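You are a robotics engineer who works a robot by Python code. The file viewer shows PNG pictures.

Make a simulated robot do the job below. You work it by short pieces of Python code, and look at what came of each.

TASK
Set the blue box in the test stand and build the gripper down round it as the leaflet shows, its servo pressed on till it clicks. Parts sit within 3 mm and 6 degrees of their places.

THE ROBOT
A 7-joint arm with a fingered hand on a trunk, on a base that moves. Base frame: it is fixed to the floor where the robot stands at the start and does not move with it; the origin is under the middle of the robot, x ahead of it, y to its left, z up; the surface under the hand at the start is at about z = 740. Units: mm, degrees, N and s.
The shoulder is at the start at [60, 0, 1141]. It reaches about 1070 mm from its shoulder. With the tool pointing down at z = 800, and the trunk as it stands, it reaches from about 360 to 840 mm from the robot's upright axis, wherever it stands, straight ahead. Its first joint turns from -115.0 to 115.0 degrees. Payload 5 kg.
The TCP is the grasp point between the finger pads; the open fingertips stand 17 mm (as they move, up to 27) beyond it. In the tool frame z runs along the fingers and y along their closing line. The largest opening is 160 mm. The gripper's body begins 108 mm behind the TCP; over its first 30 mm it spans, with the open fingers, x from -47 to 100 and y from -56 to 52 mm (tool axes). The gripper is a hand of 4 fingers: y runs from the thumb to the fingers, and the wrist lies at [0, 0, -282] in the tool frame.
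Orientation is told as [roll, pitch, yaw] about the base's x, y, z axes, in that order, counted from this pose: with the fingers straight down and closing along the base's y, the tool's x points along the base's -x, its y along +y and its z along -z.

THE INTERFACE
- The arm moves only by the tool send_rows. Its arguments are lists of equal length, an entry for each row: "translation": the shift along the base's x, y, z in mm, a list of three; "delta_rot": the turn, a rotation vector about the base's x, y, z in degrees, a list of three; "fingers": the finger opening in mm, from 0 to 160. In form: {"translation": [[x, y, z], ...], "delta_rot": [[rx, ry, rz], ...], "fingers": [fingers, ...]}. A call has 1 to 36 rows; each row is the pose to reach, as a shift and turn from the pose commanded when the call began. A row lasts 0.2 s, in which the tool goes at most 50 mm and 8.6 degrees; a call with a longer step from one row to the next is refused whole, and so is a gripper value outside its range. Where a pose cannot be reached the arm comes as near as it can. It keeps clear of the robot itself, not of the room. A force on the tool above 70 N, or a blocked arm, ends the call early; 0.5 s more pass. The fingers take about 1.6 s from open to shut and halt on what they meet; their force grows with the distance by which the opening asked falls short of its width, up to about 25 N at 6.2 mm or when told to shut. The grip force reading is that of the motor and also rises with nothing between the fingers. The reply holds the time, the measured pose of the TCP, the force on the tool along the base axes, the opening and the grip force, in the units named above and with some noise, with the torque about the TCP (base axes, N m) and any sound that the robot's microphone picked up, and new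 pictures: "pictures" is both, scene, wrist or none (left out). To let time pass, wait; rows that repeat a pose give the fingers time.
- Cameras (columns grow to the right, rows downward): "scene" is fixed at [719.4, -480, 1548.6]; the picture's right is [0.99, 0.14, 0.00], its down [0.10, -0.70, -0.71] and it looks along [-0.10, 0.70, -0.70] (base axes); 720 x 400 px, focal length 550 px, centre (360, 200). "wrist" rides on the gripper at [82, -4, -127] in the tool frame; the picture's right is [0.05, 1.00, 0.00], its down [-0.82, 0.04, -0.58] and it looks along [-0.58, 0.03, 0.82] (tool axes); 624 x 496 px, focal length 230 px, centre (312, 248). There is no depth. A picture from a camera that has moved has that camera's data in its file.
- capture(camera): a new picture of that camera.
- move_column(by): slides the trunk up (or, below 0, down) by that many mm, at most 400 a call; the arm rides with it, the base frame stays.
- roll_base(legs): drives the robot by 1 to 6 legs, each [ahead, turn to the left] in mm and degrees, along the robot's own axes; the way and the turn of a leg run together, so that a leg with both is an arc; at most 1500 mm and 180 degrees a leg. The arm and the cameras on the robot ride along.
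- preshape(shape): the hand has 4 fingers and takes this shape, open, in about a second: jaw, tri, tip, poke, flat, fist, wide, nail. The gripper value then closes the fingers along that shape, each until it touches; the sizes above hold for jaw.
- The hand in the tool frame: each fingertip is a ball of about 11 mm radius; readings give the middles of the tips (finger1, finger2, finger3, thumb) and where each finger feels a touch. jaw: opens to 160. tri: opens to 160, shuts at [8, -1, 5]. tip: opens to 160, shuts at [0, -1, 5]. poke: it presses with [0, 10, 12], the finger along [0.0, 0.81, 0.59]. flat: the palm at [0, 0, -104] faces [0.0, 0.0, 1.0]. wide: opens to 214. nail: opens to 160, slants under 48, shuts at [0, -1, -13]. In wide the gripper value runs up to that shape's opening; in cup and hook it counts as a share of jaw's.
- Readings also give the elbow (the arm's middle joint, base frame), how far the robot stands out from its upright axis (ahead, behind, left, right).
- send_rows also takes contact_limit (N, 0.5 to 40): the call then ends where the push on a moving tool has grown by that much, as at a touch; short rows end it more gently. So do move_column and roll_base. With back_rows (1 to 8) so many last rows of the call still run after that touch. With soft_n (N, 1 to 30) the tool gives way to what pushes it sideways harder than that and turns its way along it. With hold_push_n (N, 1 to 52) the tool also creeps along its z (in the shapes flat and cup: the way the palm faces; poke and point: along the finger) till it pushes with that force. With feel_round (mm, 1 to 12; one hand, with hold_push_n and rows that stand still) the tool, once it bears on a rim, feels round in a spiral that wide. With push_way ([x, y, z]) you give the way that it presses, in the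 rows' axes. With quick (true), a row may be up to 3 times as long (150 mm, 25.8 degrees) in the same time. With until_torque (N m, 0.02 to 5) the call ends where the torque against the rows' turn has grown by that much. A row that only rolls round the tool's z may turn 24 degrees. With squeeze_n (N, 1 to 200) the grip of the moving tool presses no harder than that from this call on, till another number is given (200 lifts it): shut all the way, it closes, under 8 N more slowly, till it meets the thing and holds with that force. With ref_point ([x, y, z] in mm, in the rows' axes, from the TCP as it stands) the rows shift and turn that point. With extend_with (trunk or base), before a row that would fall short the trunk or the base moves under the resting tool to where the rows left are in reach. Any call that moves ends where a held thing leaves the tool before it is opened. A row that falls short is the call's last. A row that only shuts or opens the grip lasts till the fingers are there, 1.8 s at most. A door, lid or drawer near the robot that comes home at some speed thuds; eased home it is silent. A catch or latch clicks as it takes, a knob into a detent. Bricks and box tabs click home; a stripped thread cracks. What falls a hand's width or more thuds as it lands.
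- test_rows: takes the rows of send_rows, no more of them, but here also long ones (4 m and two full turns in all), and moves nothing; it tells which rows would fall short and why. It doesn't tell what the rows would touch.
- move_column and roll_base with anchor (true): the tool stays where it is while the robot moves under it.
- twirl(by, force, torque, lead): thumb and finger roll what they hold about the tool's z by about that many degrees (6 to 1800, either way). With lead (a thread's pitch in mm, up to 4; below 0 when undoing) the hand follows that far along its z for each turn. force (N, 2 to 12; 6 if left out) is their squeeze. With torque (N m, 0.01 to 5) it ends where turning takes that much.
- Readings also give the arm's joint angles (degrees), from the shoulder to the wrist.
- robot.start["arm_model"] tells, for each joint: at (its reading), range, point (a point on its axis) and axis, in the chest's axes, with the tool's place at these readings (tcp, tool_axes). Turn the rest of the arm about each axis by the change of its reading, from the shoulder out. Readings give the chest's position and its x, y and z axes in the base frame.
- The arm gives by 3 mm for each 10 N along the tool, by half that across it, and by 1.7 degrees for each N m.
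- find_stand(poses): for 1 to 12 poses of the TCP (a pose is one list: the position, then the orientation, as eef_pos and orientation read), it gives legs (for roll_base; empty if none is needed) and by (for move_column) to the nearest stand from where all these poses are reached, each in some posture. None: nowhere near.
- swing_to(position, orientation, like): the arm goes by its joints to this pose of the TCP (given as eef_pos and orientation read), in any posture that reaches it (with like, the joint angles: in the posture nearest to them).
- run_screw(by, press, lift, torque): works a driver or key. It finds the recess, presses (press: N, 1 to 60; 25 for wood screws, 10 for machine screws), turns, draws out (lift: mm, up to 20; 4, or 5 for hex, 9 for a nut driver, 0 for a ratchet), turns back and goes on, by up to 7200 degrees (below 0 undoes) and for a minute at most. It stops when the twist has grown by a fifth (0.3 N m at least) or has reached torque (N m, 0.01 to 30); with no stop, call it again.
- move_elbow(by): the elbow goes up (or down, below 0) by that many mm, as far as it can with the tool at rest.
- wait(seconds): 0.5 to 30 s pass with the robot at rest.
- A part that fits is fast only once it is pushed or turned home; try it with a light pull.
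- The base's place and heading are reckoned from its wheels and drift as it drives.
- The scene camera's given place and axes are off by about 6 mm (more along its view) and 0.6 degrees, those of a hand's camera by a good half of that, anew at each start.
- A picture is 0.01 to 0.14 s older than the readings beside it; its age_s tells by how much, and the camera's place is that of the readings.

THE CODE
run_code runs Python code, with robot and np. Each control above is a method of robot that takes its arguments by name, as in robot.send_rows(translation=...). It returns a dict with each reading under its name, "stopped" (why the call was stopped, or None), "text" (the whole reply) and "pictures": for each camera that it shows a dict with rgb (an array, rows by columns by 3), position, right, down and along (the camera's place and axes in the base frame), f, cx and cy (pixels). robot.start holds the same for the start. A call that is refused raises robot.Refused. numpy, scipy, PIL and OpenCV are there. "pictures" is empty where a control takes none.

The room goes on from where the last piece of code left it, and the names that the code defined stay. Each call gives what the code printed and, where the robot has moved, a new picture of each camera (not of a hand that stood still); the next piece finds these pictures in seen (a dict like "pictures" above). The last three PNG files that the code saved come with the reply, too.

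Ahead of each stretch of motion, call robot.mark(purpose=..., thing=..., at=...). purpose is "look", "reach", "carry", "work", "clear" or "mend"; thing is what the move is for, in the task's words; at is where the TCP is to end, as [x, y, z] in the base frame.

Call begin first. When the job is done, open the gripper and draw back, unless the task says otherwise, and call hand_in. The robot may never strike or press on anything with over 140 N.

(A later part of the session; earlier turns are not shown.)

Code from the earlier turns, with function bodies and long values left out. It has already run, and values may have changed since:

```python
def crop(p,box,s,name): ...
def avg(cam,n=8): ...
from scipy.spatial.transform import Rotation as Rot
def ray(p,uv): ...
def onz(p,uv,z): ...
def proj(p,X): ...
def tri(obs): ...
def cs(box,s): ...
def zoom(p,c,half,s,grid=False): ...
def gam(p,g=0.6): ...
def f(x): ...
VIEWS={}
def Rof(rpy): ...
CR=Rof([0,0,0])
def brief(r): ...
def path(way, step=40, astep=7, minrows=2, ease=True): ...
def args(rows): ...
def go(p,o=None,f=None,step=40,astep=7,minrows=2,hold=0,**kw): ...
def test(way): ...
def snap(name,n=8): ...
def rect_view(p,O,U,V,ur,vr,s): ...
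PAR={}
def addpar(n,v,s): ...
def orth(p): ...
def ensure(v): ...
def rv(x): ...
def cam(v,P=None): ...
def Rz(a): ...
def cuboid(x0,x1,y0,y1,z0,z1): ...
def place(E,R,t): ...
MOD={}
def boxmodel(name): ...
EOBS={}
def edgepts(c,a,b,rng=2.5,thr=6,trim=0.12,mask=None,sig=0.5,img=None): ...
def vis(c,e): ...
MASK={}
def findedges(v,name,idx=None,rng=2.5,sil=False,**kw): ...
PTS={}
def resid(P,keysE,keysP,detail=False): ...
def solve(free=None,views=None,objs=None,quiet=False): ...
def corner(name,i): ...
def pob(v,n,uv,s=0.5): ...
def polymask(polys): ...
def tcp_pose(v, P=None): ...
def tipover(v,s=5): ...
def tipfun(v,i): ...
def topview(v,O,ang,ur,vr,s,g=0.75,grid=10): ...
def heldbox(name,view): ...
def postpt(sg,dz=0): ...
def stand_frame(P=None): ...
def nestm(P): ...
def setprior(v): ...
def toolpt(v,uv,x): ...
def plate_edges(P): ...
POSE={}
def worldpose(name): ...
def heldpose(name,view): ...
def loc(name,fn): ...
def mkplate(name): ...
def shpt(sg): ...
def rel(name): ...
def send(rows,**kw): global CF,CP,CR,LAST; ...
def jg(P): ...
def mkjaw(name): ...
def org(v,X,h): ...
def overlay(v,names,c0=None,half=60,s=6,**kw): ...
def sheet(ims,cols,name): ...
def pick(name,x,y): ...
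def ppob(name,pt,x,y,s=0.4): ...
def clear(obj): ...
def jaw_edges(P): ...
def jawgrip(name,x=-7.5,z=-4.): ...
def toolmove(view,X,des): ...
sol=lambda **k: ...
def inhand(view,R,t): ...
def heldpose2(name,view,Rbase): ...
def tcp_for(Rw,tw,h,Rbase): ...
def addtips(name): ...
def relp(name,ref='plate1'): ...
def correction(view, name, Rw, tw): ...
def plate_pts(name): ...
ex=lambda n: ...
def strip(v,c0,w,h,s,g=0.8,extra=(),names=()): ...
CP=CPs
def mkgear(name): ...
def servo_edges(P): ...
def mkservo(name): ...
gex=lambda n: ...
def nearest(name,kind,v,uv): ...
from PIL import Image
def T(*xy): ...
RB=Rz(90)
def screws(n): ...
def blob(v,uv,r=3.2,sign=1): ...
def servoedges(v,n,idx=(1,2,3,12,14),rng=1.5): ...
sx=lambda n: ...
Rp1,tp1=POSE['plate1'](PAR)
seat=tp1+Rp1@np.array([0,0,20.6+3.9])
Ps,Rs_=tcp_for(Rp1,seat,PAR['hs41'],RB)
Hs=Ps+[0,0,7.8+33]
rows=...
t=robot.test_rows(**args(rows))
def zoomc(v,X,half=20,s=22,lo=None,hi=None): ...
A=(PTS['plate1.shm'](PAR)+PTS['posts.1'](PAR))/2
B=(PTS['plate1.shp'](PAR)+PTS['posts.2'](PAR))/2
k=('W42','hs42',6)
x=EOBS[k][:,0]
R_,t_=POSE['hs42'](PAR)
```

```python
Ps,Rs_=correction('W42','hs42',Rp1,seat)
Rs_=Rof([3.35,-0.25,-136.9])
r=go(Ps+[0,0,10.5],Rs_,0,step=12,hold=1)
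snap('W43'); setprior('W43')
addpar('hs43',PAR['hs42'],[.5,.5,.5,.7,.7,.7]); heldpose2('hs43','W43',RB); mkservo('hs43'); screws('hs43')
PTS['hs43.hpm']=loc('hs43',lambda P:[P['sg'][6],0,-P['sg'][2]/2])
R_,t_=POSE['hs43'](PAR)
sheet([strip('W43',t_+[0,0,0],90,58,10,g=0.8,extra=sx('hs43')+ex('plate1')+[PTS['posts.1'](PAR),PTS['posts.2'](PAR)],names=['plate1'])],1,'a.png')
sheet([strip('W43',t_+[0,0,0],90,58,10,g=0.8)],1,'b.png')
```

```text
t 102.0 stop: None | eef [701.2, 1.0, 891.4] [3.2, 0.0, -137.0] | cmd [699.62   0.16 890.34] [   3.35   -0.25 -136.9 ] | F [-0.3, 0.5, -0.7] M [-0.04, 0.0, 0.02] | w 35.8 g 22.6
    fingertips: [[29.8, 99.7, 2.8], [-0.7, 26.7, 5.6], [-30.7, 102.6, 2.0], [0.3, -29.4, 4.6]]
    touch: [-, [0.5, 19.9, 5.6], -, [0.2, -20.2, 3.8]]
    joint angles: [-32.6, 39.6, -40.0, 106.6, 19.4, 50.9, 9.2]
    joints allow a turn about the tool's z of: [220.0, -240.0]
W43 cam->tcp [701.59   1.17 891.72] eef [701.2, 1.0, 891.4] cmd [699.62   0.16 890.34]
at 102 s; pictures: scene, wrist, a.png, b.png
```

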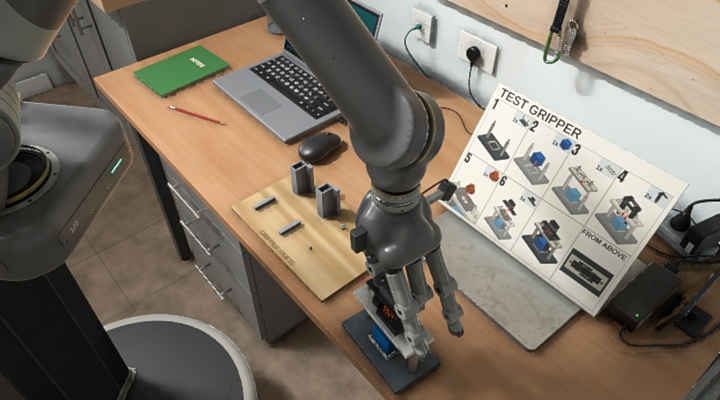

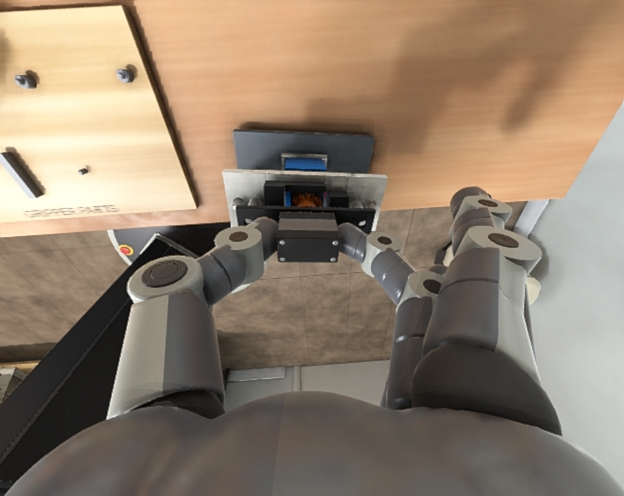

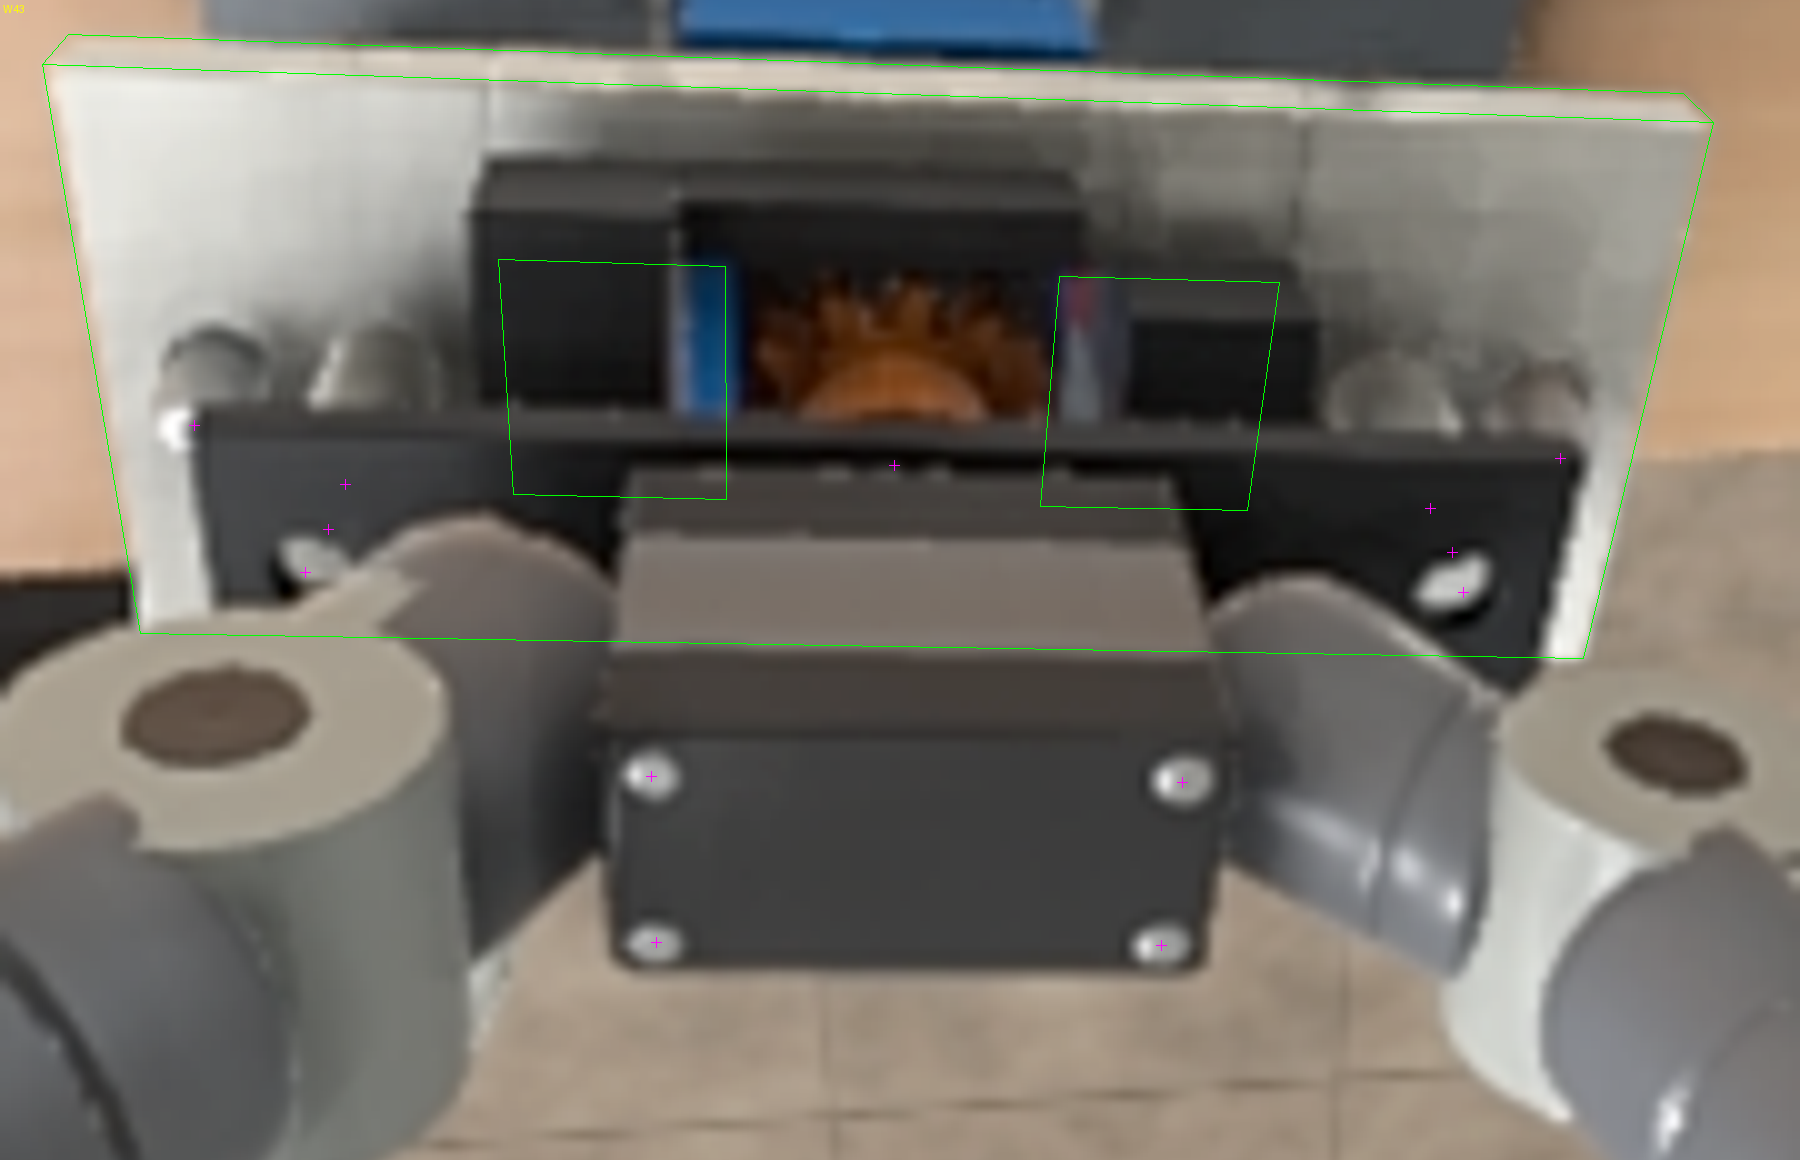

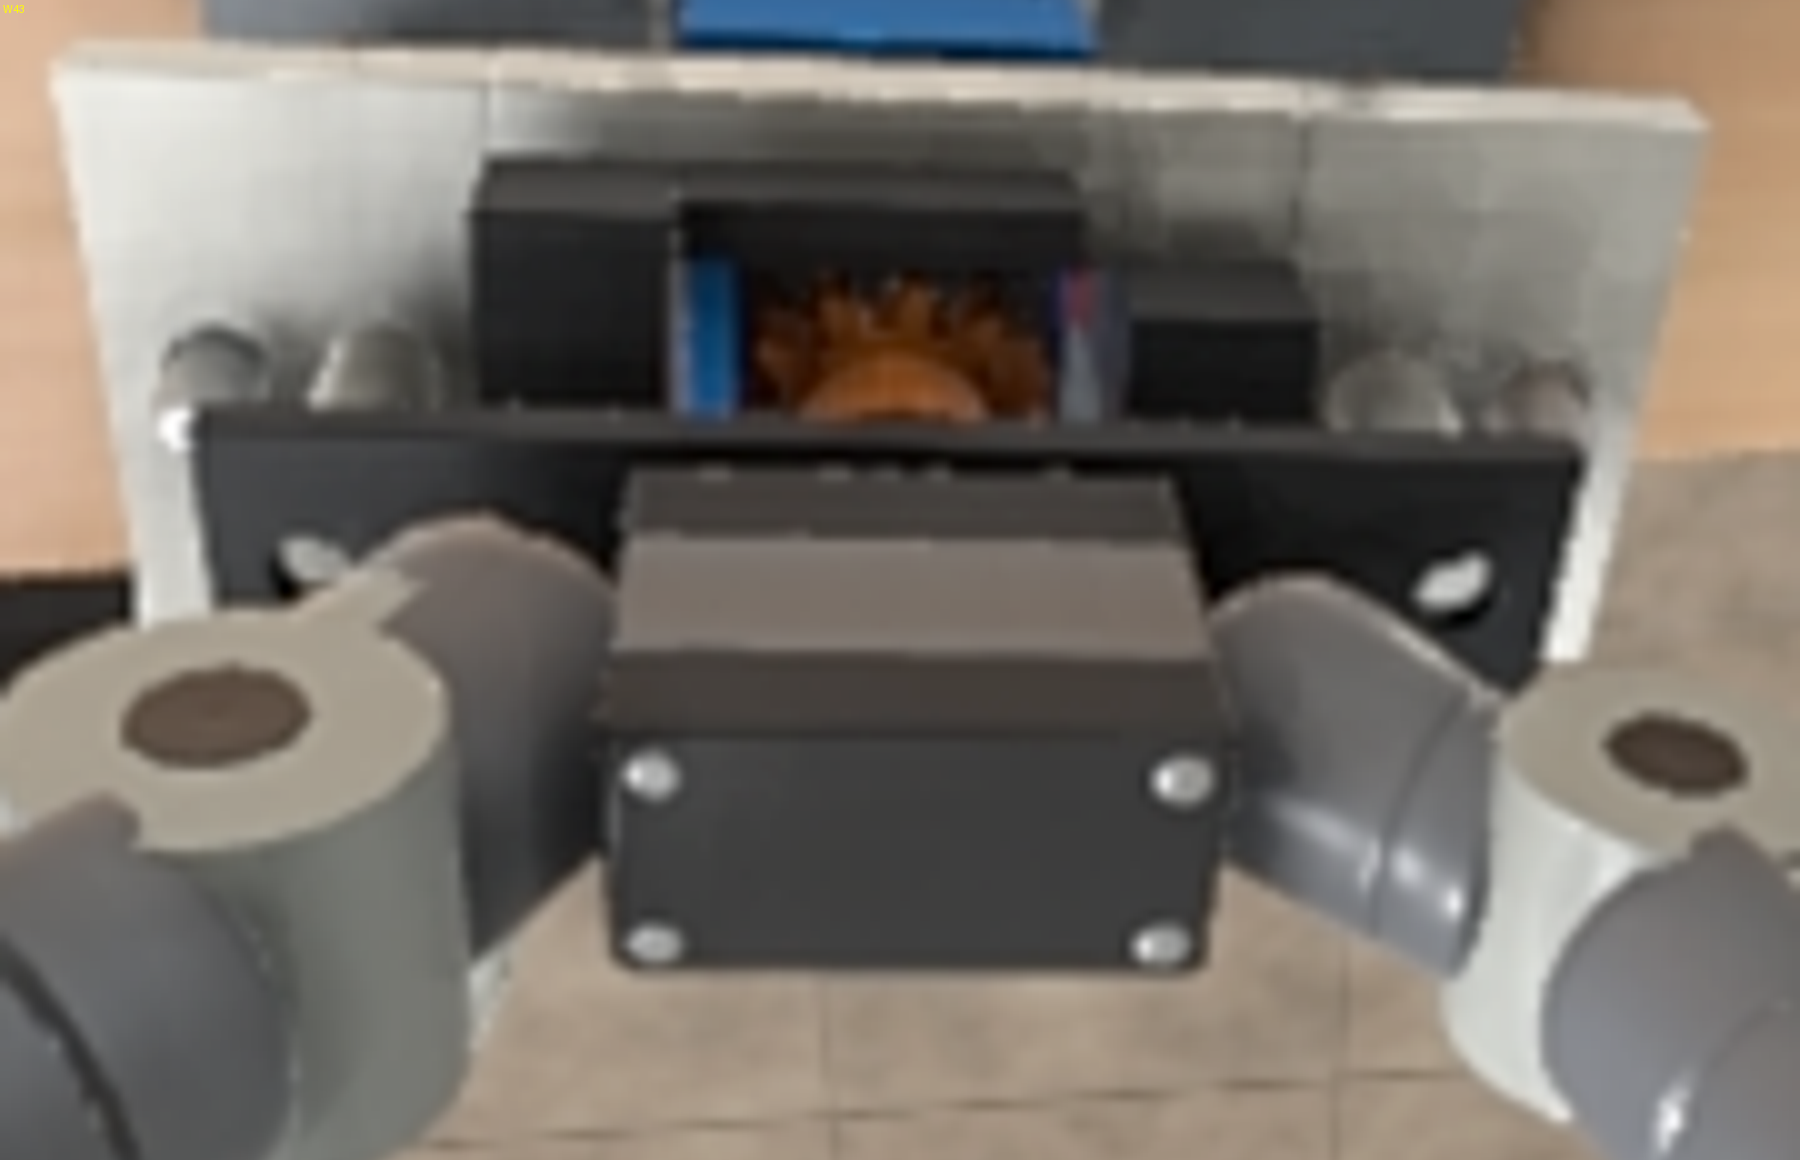

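```python
ppob('b.png','hs43.hpm',1454,583,0.2); ppob('b.png','posts.1',192,429,0.6)
for k,xy in dict(sa=(652,775),sb=(1182,779),sc=(655,943),sd=(1161,945)).items(): ppob('b.png','hs43.'+k,*xy,0.25)
servoedges('W43','hs43',idx=(1,3,6,12,14),rng=1.5)
k=('W43','hs43',6); x=EOBS[k][:,0]; EOBS[k]=EOBS[k][(x<264)|(x>352)]
MASK['W43']=polymask([[(200,224),(420,228),(420,260),(200,260)]])
findedges('W43','plate1',idx=[1,3,6,2],rng=1.6)
k=('W43','plate1',2)
if k in EOBS: x=EOBS[k][:,0]; EOBS[k]=EOBS[k][(x>280)&(x<345)]
solve(['v_W43','hs43'],views=['W43'],objs=['hs43','plate1','posts'])
print('servo in plate frame',relp('hs43'))
c_=correction('W43','hs43',Rp1,seat); print(c_[0],c_[1].as_euler('xyz',degrees=True))
R_,t_=POSE['hs43'](PAR)
sheet([strip('W43',t_+[0,0,0],90,58,10,g=0.8,extra=sx('hs43')+ex('plate1')+[PTS['posts.1'](PAR),PTS['posts.2'](PAR)],names=['plate1','hs43','j1','j2'])],1,'c.png')
```

```text
v_W43 [-1.11 -0.27 -0.12  0.02  0.02  0.03] +- [0.36 0.35 0.28 0.1  0.1  0.09]
hs43 [-0.45 -1.07 26.92 -3.15  0.39 -0.32] +- [0.14 0.06 0.19 0.12 0.2  0.15]
cost 25.50628324686964 bad: []
servo in plate frame (array([-0.8 ,  0.33, 35.4 ]), array([ 0.46, -0.  ,  0.04]))
[700.08  -0.5  879.44] [   3.35   -0.71 -136.94]
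at 102 s; pictures: c.png
```

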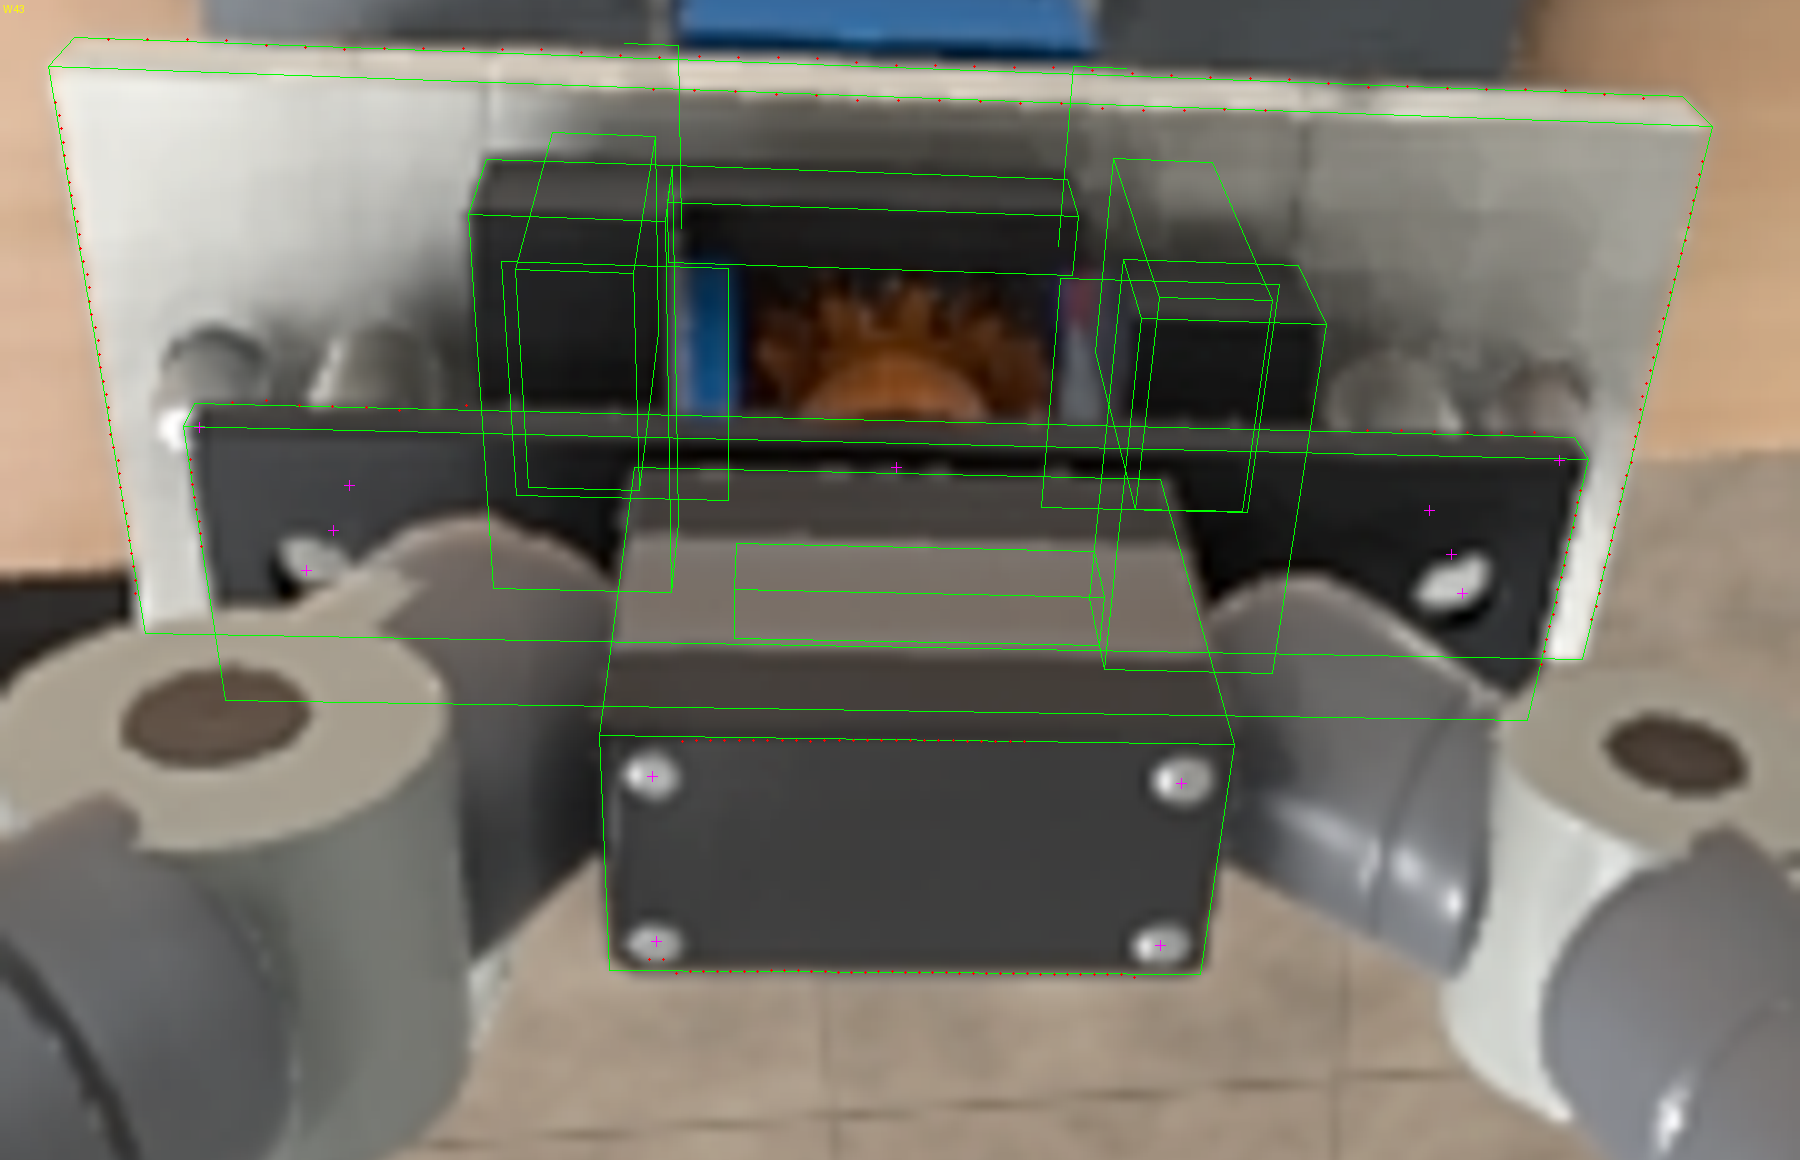

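```python
Ps,Rs_=c_; Ps=Ps+[0.03,0.03,0]
rows=[(Ps+[0,0,dz],Rs_,0) for dz in(9.8,8.8,7.5,6,4.5,3,1.5,0.3,-0.7)]
r=send(rows,contact_limit=4)
snap('W44'); VIEWS['W44']['free']=False; setprior('W44')
addpar('hs44',PAR['hs43'],[1,1,1.5,1.5,1.5,1.5]); heldpose2('hs44','W44',RB); mkservo('hs44'); screws('hs44')
R_,t_=POSE['hs44'](PAR)
sheet([strip('W44',t_+[0,0,0],95,58,10,g=0.8,extra=sx('hs44')+ex('plate1')+[PTS['posts.1'](PAR),PTS['posts.2'](PAR)],names=['plate1'])],1,'a.png')
sheet([strip('W44',t_+[0,0,0],95,58,10,g=0.8)],1,'b.png')
```

```text
t 103.3 stop: stopped in row 4: the force on the tool changed by as much as was asked; the commanded pose now lies on the row's line, as far along as the tool got | eef [700.4, 0.3, 889.7] [3.2, -0.6, -137.0] | cmd [699.88  -0.18 889.75] [   3.35   -0.71 -136.94] | F [0.8, -0.3, 0.1] M [-0.04, 0.02, -0.03] | w 35.8 g 22.3
    fingertips: [[29.8, 99.7, 2.8], [-0.7, 26.7, 5.6], [-30.7, 102.6, 2.0], [0.3, -29.4, 4.6]]
    touch: [-, [0.7, 19.4, 4.5], -, [0.2, -19.2, 3.7]]
    joint angles: [-32.9, 40.2, -40.2, 106.1, 18.8, 51.3, 9.7]
    joints allow a turn about the tool's z of: [220.0, -240.0]
    stopped in row 4: the force on the tool changed by as much as was asked; the commanded pose now lies on the row's line, as far along as the tool got
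W44 cam->tcp [700.32   0.07 889.09] eef [700.4, 0.3, 889.7] cmd [699.88  -0.18 889.75]
at 103 s; pictures: scene, wrist, a.png, b.png
```

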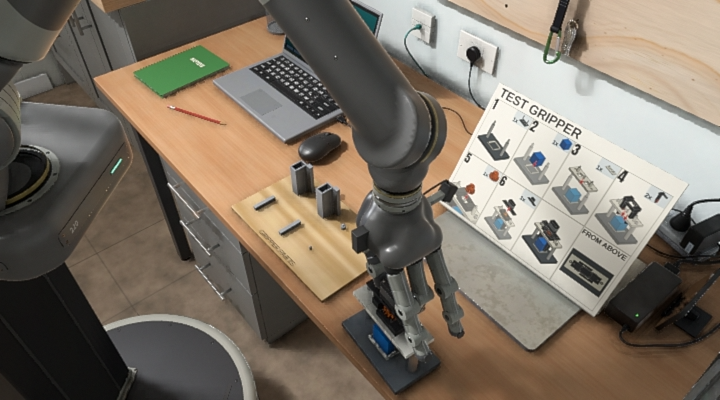

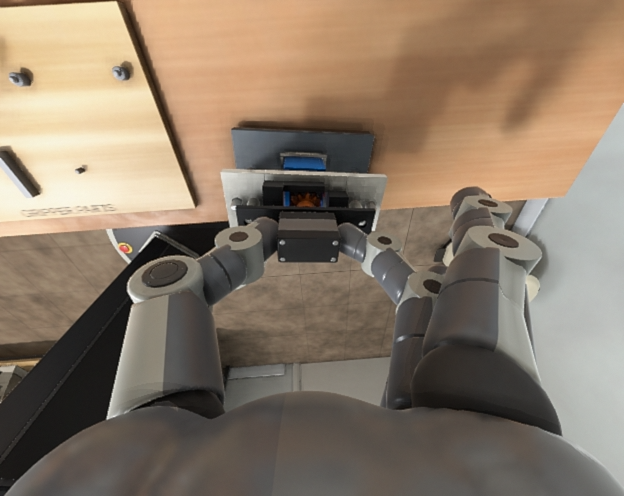

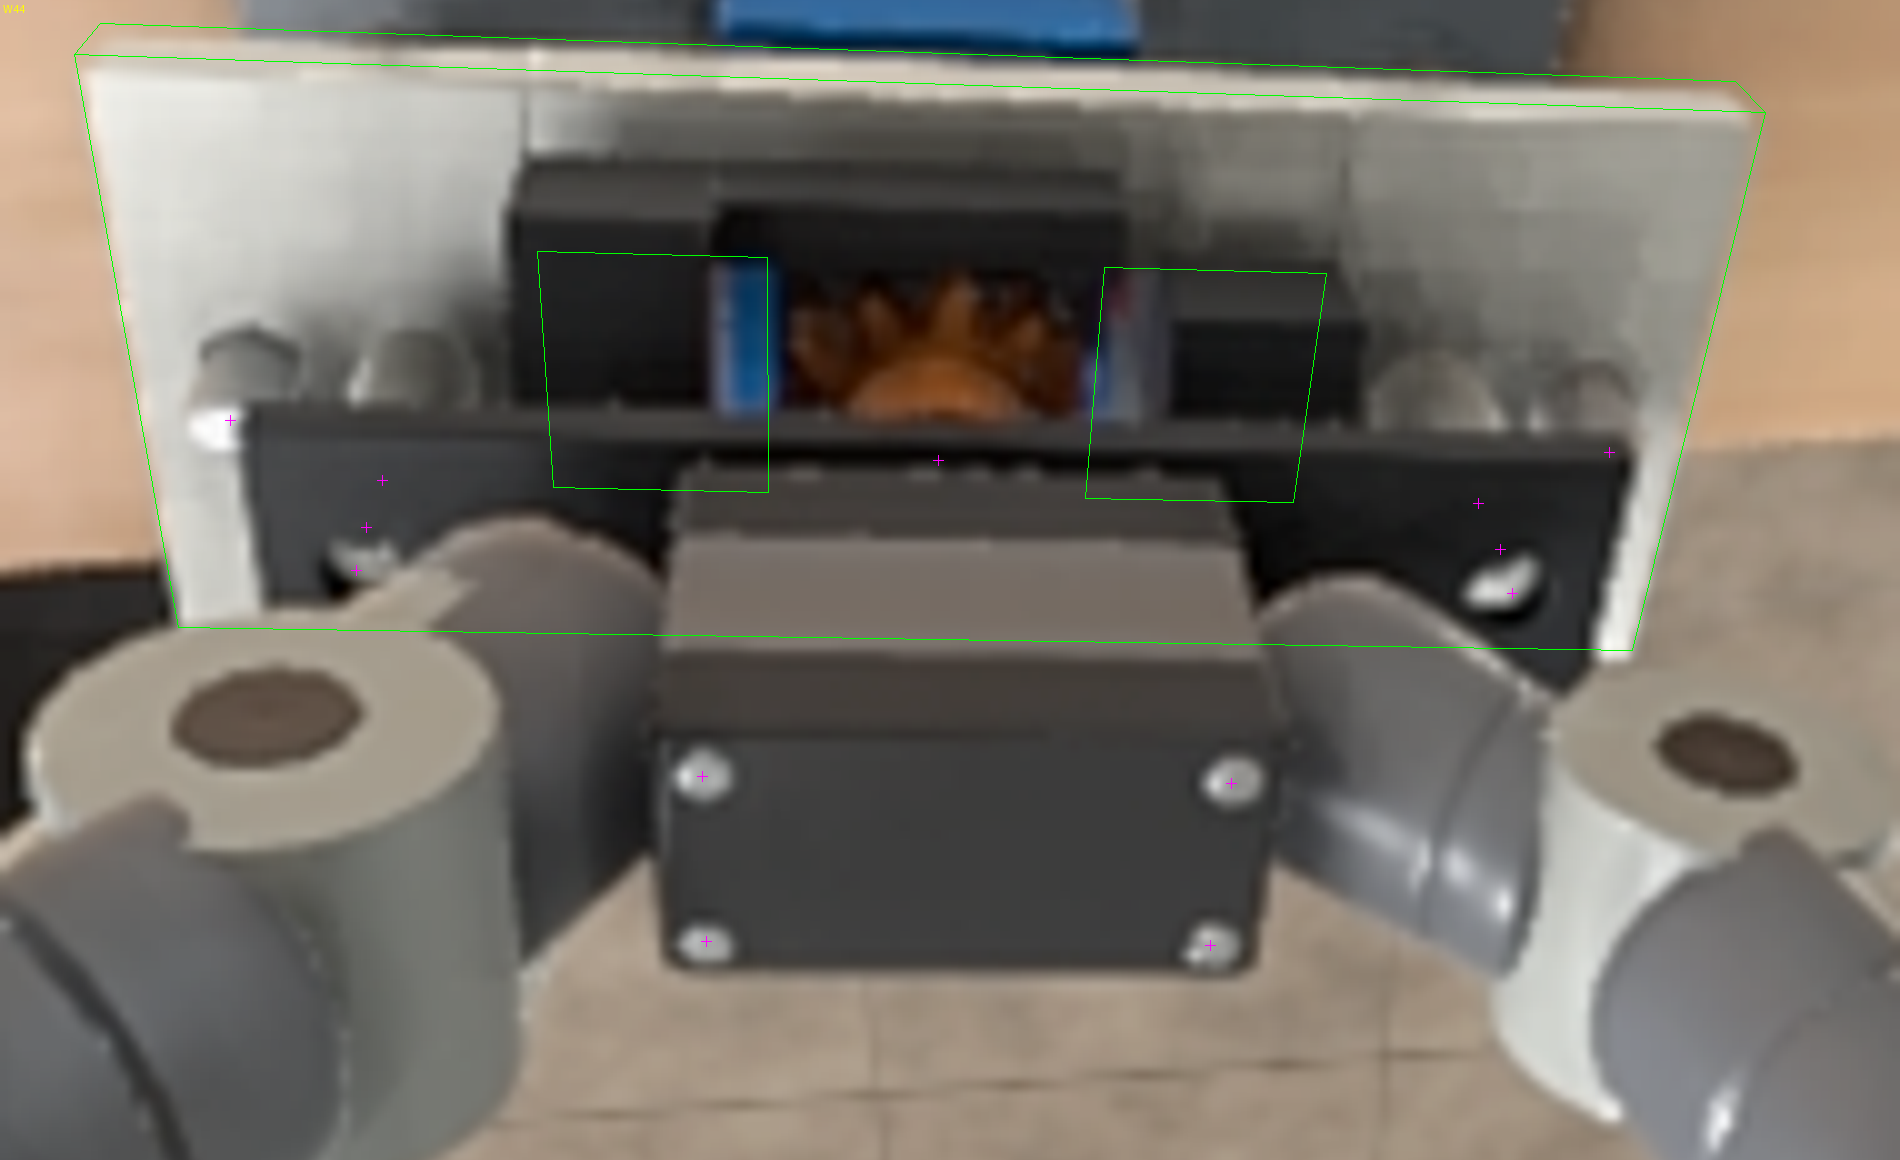

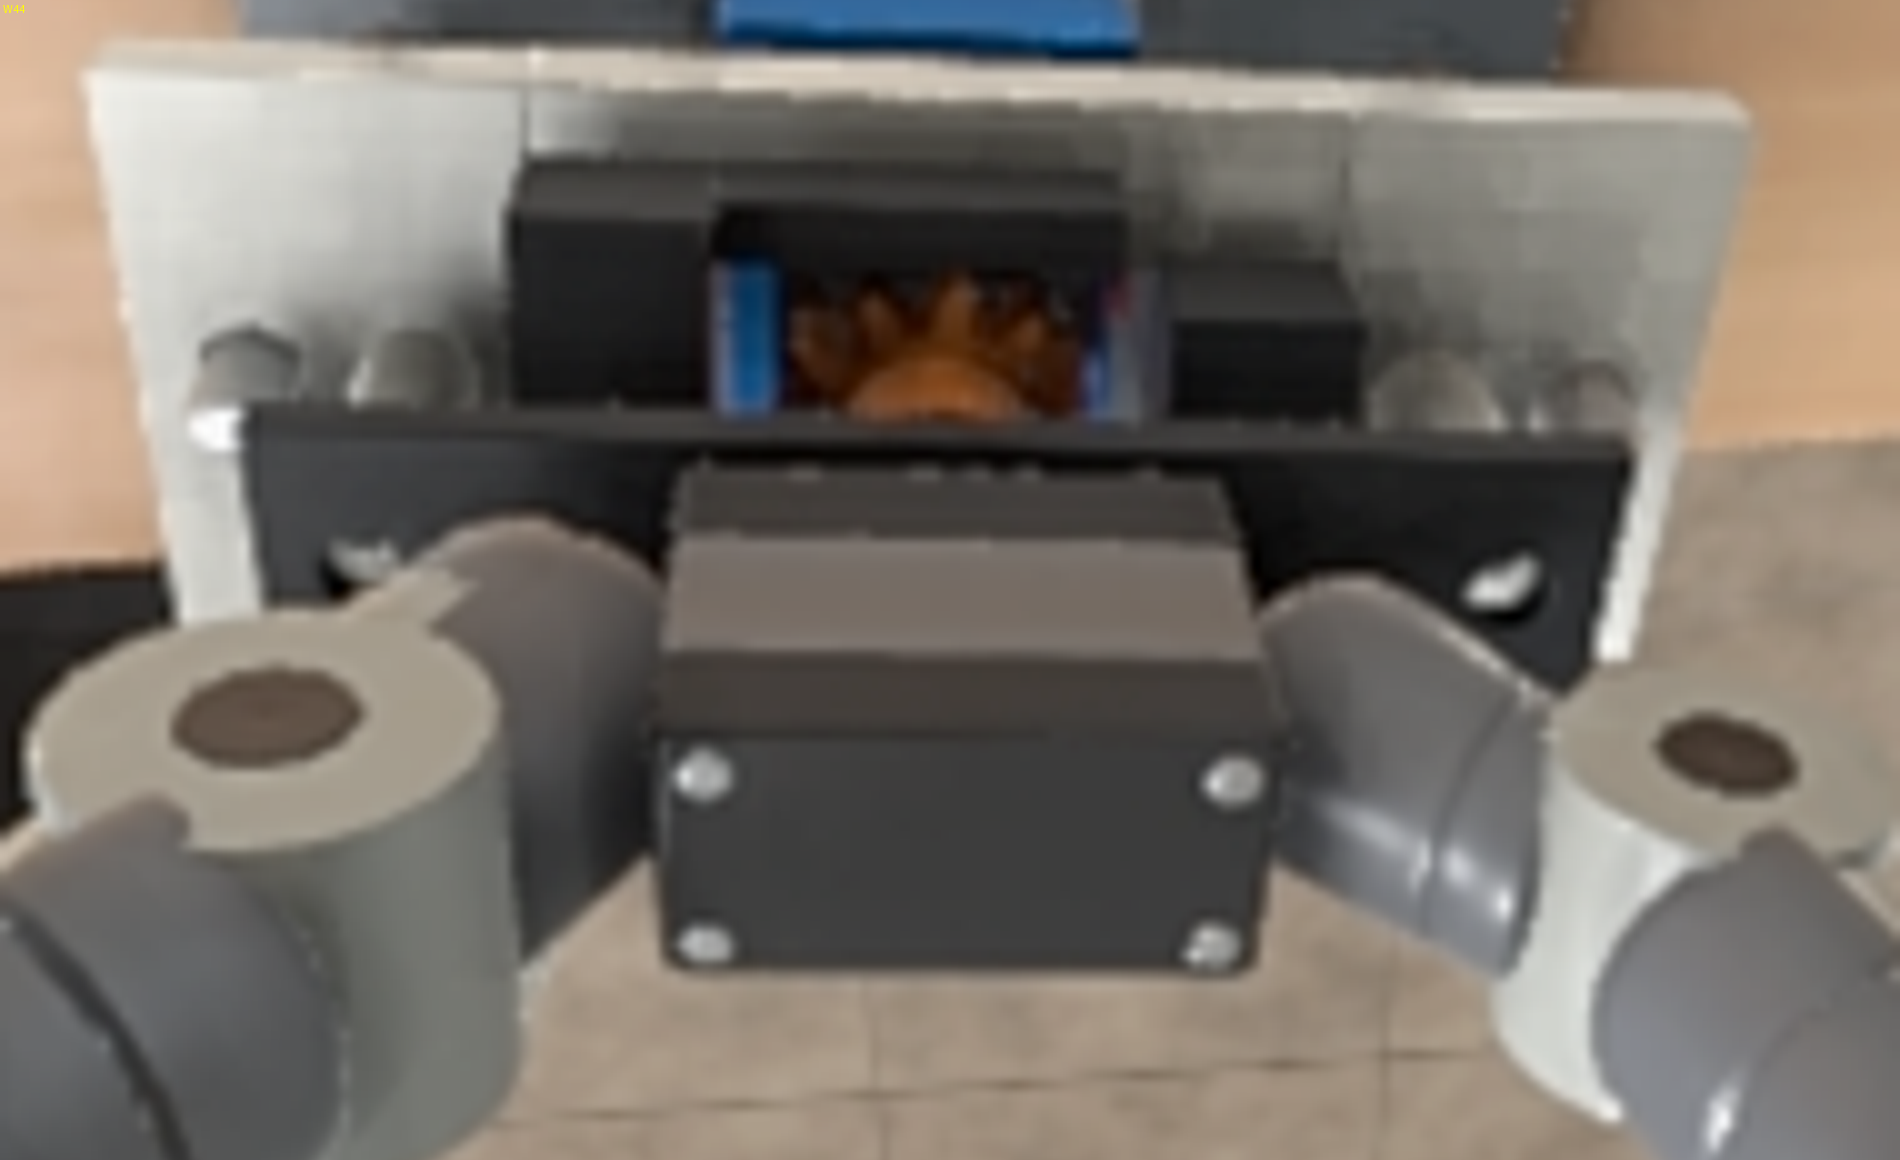

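```python
ppob('b.png','posts.1',222,429,0.5)
for k,xy in dict(sa=(703,775),sb=(1232,780),sc=(705,943),sd=(1211,946)).items(): ppob('b.png','hs44.'+k,*xy,0.25)
solve(['v_W44'],views=['W44'],objs=['posts'],quiet=True)
servoedges('W44','hs44',idx=(1,3,6,12,14),rng=1.5)
k=('W44','hs44',6); x=EOBS[k][:,0]; EOBS[k]=EOBS[k][(x<264)|(x>352)]
MASK['W44']=polymask([[(200,224),(420,228),(420,260),(200,260)]])
for it in range(2):
    findedges('W44','plate1',idx=[1,3,6,2],rng=2.0 if it==0 else 1.5)
    k=('W44','plate1',2)
    if k in EOBS: x=EOBS[k][:,0]; EOBS[k]=EOBS[k][(x>280)&(x<345)]
    solve(['v_W44','hs44'],views=['W44'],objs=['hs44','plate1','posts'],quiet=it==0)
print('servo in plate frame',relp('hs44'))
def circ(X,r,R=np.eye(3),n=16): return [X+R@np.array([r*np.cos(a),r*np.sin(a),0]) for a in np.linspace(0,2*np.pi,n,endpoint=False)]
ims=[]
for h,s in(('hm','stm'),('hp','stp')):
    X=PTS['hs44.'+h](PAR); S_=PTS['plate1.'+s](PAR)
    ims+=[overlay('W44',[],c0=X,half=10,s=30,g=0.6,extra=circ(X,3)+circ(X-[0,0,3.9],3)+[S_]),overlay('W44',[],c0=X,half=10,s=30,g=0.6),overlay('W43',[],c0=proj(cam('W44'),X),half=10,s=30,g=0.6)]
sheet(ims,3,'a.png')
ims=[overlay(v,[],c0=PTS['plate1.'+s](PAR),half=13,s=23,g=1.2) for v,s in[('W39','stm'),('W39','stp'),('W37','stp'),('W17','stp'),('W24','stp'),('W17','stm')]]
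sheet(ims,3,'c.png')
```

```text
v_W44 [ 0.67  0.88  0.62  0.06 -0.04  0.04] +- [0.36 0.35 0.28 0.1  0.1  0.09]
hs44 [-0.24 -1.02 26.86 -3.11  0.74 -0.25] +- [0.17 0.06 0.21 0.13 0.25 0.17]
cost 33.115964589751634 bad: [(('W44', 'posts.1'), array([1.15, 0.12]))]
servo in plate frame (array([ 0.03,  0.3 , 33.82]), array([ 0.06, -0.22,  0.11]))
at 103 s; pictures: a.png, c.png
```

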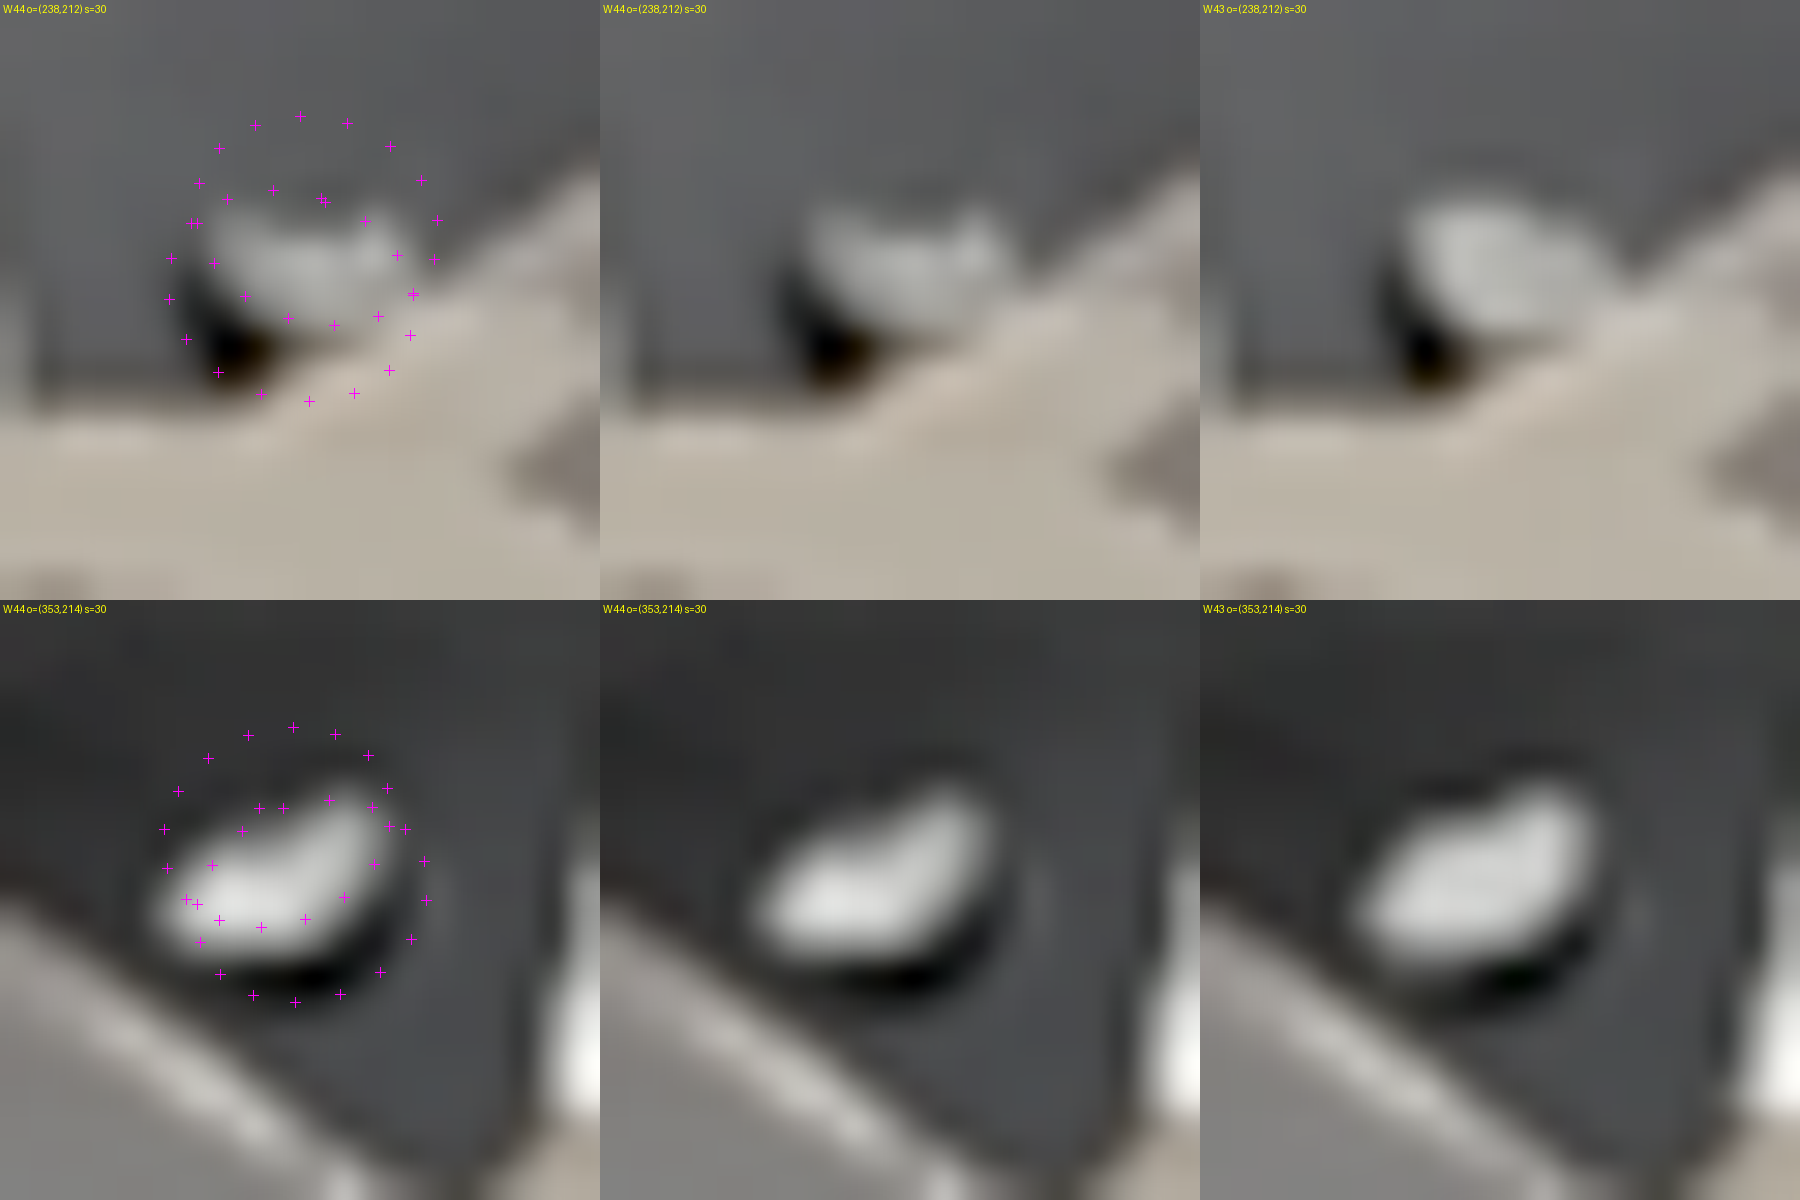

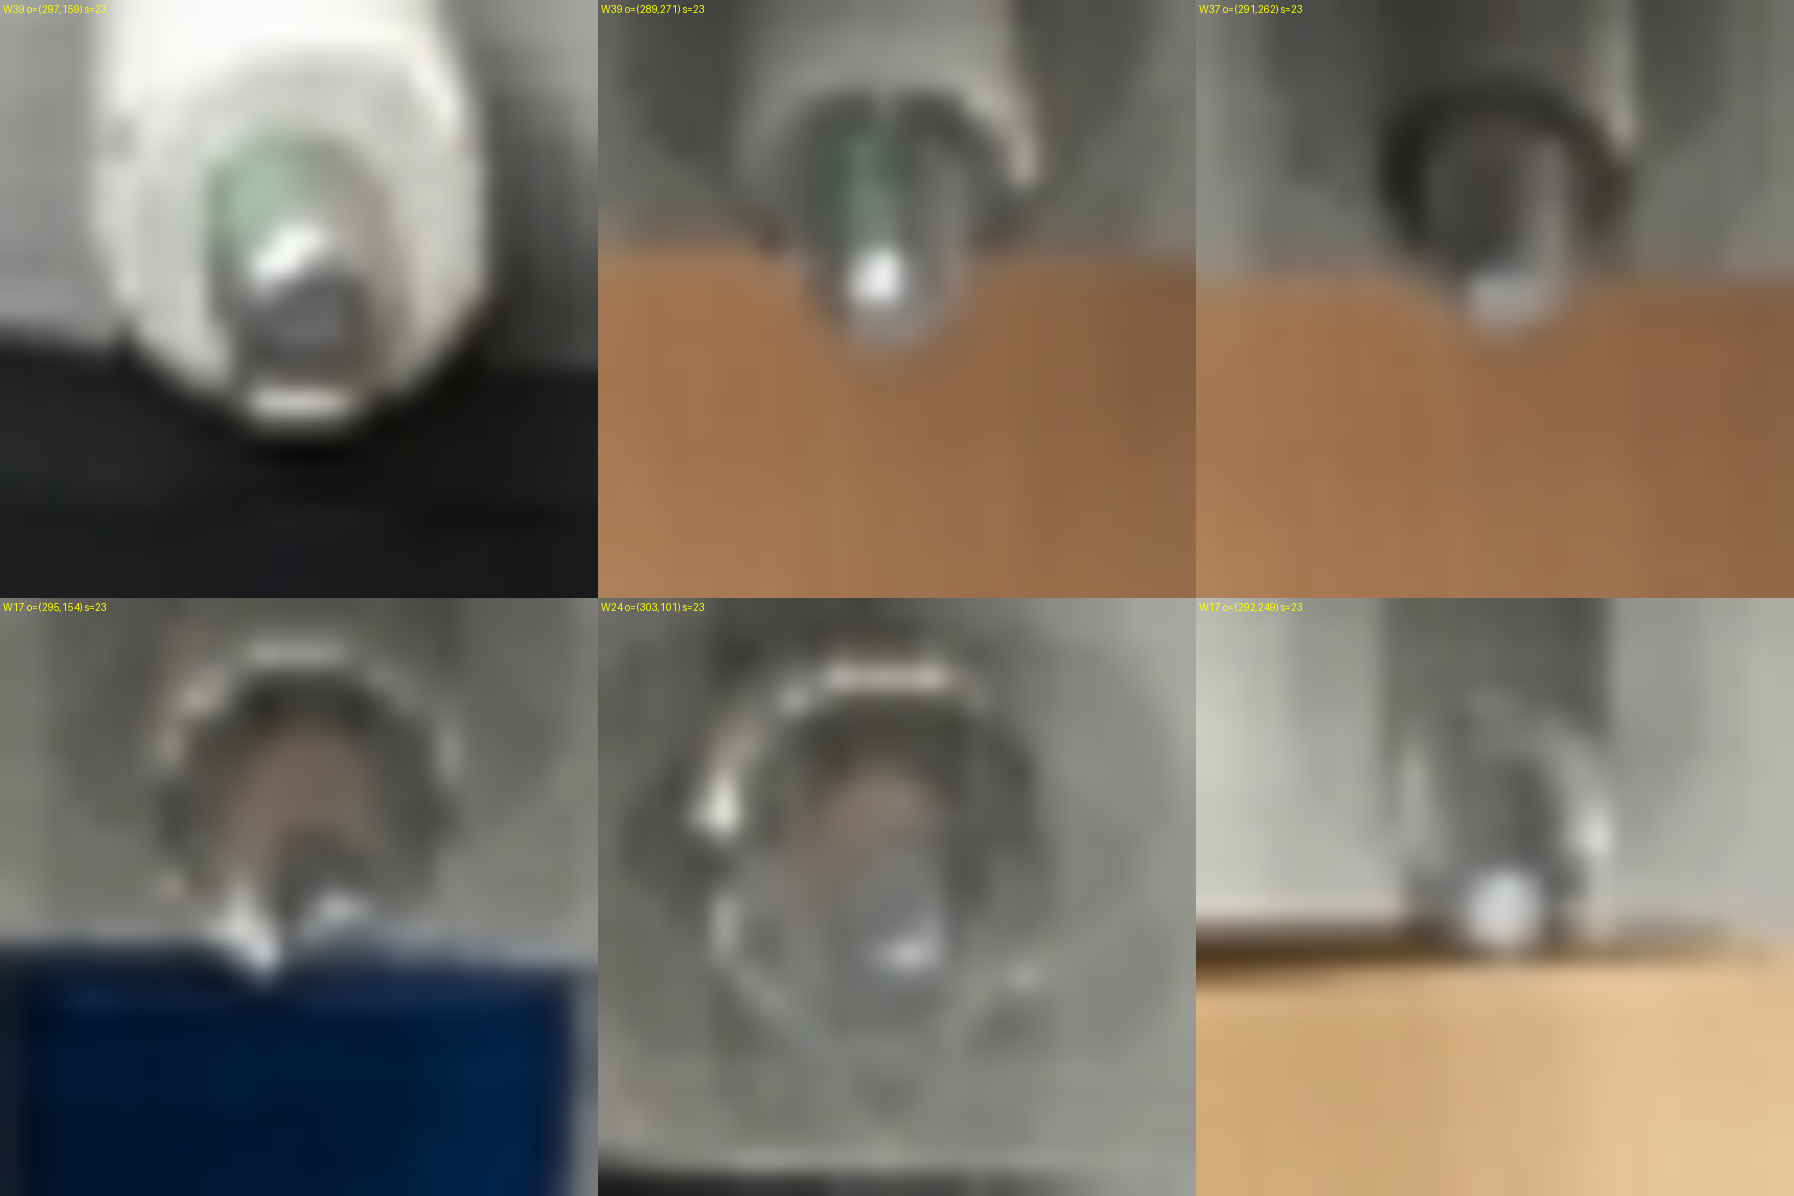

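```python
robot.mark(purpose='work',thing='servo',at=Ps.tolist())
P0=CP.copy()
rows=[(P0+[0,0,dz],CR,0) for dz in(-0.9,-1.8,-2.6,-2.6,-2.6,-2.6)]
r=send(rows)
def look(n,prev):
    v='W%d'%n; snap(v); VIEWS[v]['free']=False; setprior(v); h='hs%d'%n
    addpar(h,PAR[prev],[1,1,1.5,1.5,2.5,1.5]); heldpose2(h,v,RB); mkservo(h); screws(h)
    for k in('sa','sb','sc','sd'):
        pob(v,f'{h}.{k}',blob(v,proj(cam(v),PTS[f'{h}.{k}'](PAR)),r=3.6)+[0.3,0.0],0.35)
    for it in range(3):
        servoedges(v,h,idx=(1,3,6,12,14),rng=2.5 if it==0 else 1.5)
        k=(v,h,6)
        if k in EOBS: x=EOBS[k][:,0]; EOBS[k]=EOBS[k][(x<264)|(x>352)]
        MASK[v]=polymask([[(200,224),(420,228),(420,260),(200,260)]])
        findedges(v,'plate1',idx=[1,3,6,2],rng=2.5 if it==0 else 1.5)
        k=(v,'plate1',2)
        if k in EOBS: x=EOBS[k][:,0]; EOBS[k]=EOBS[k][(x>280)&(x<345)]
        solve(['v_'+v,h],views=[v],objs=[h,'plate1'],quiet=it<2)
    print('servo in plate frame',relp(h))
    R_,t_=POSE[h](PAR)
    sheet([strip(v,t_,95,58,10,g=0.8,extra=sx(h)+ex('plate1'),names=['plate1',h])],1,'a.png')
    sheet([strip(v,t_,95,58,10,g=0.8)],1,'b.png')
look(45,'hs44')
print('F in plate frame',Rp1.T@np.array(r['contact_force']),'M',Rp1.T@np.array(r['moment']))
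```

```text
t 104.6 stop: None | eef [700.6, -0.5, 889.5] [3.3, -0.6, -137.0] | cmd [699.88  -0.18 887.15] [   3.35   -0.71 -136.94] | F [-0.8, 0.7, -1.6] M [0.01, -0.01, -0.01] | w 35.8 g 22.2
    mean force: [0.11, -0.02, -0.79]
    fingertips: [[29.8, 99.7, 2.8], [-0.7, 26.7, 5.6], [-30.7, 102.6, 2.0], [0.3, -29.4, 4.6]]
    touch: [-, [0.5, 19.4, 5.0], -, [0.2, -20.4, 4.0]]
    joint angles: [-32.8, 40.3, -40.1, 106.1, 19.0, 51.1, 9.7]
    joints allow a turn about the tool's z of: [220.0, -240.0]
W45 cam->tcp [701.17   0.61 888.81] eef [700.6, -0.5, 889.5] cmd [699.88  -0.18 887.15]
v_W45 [ 0.53  0.15 -0.13  0.07 -0.07  0.04] +- [0.36 0.35 0.28 0.1  0.1  0.1 ]
hs45 [-0.24 -1.01 26.92 -3.1   0.82 -0.22] +- [0.17 0.07 0.23 0.16 0.27 0.19]
cost 33.477352604949075 bad: []
servo in plate frame (array([ 0.15,  0.74, 32.66]), array([ 0.16, -0.14,  0.1 ]))
F in plate frame [-1.06 -0.11 -1.6 ] M [ 0.01  0.   -0.01]
at 105 s; pictures: scene, wrist, a.png, b.png
```

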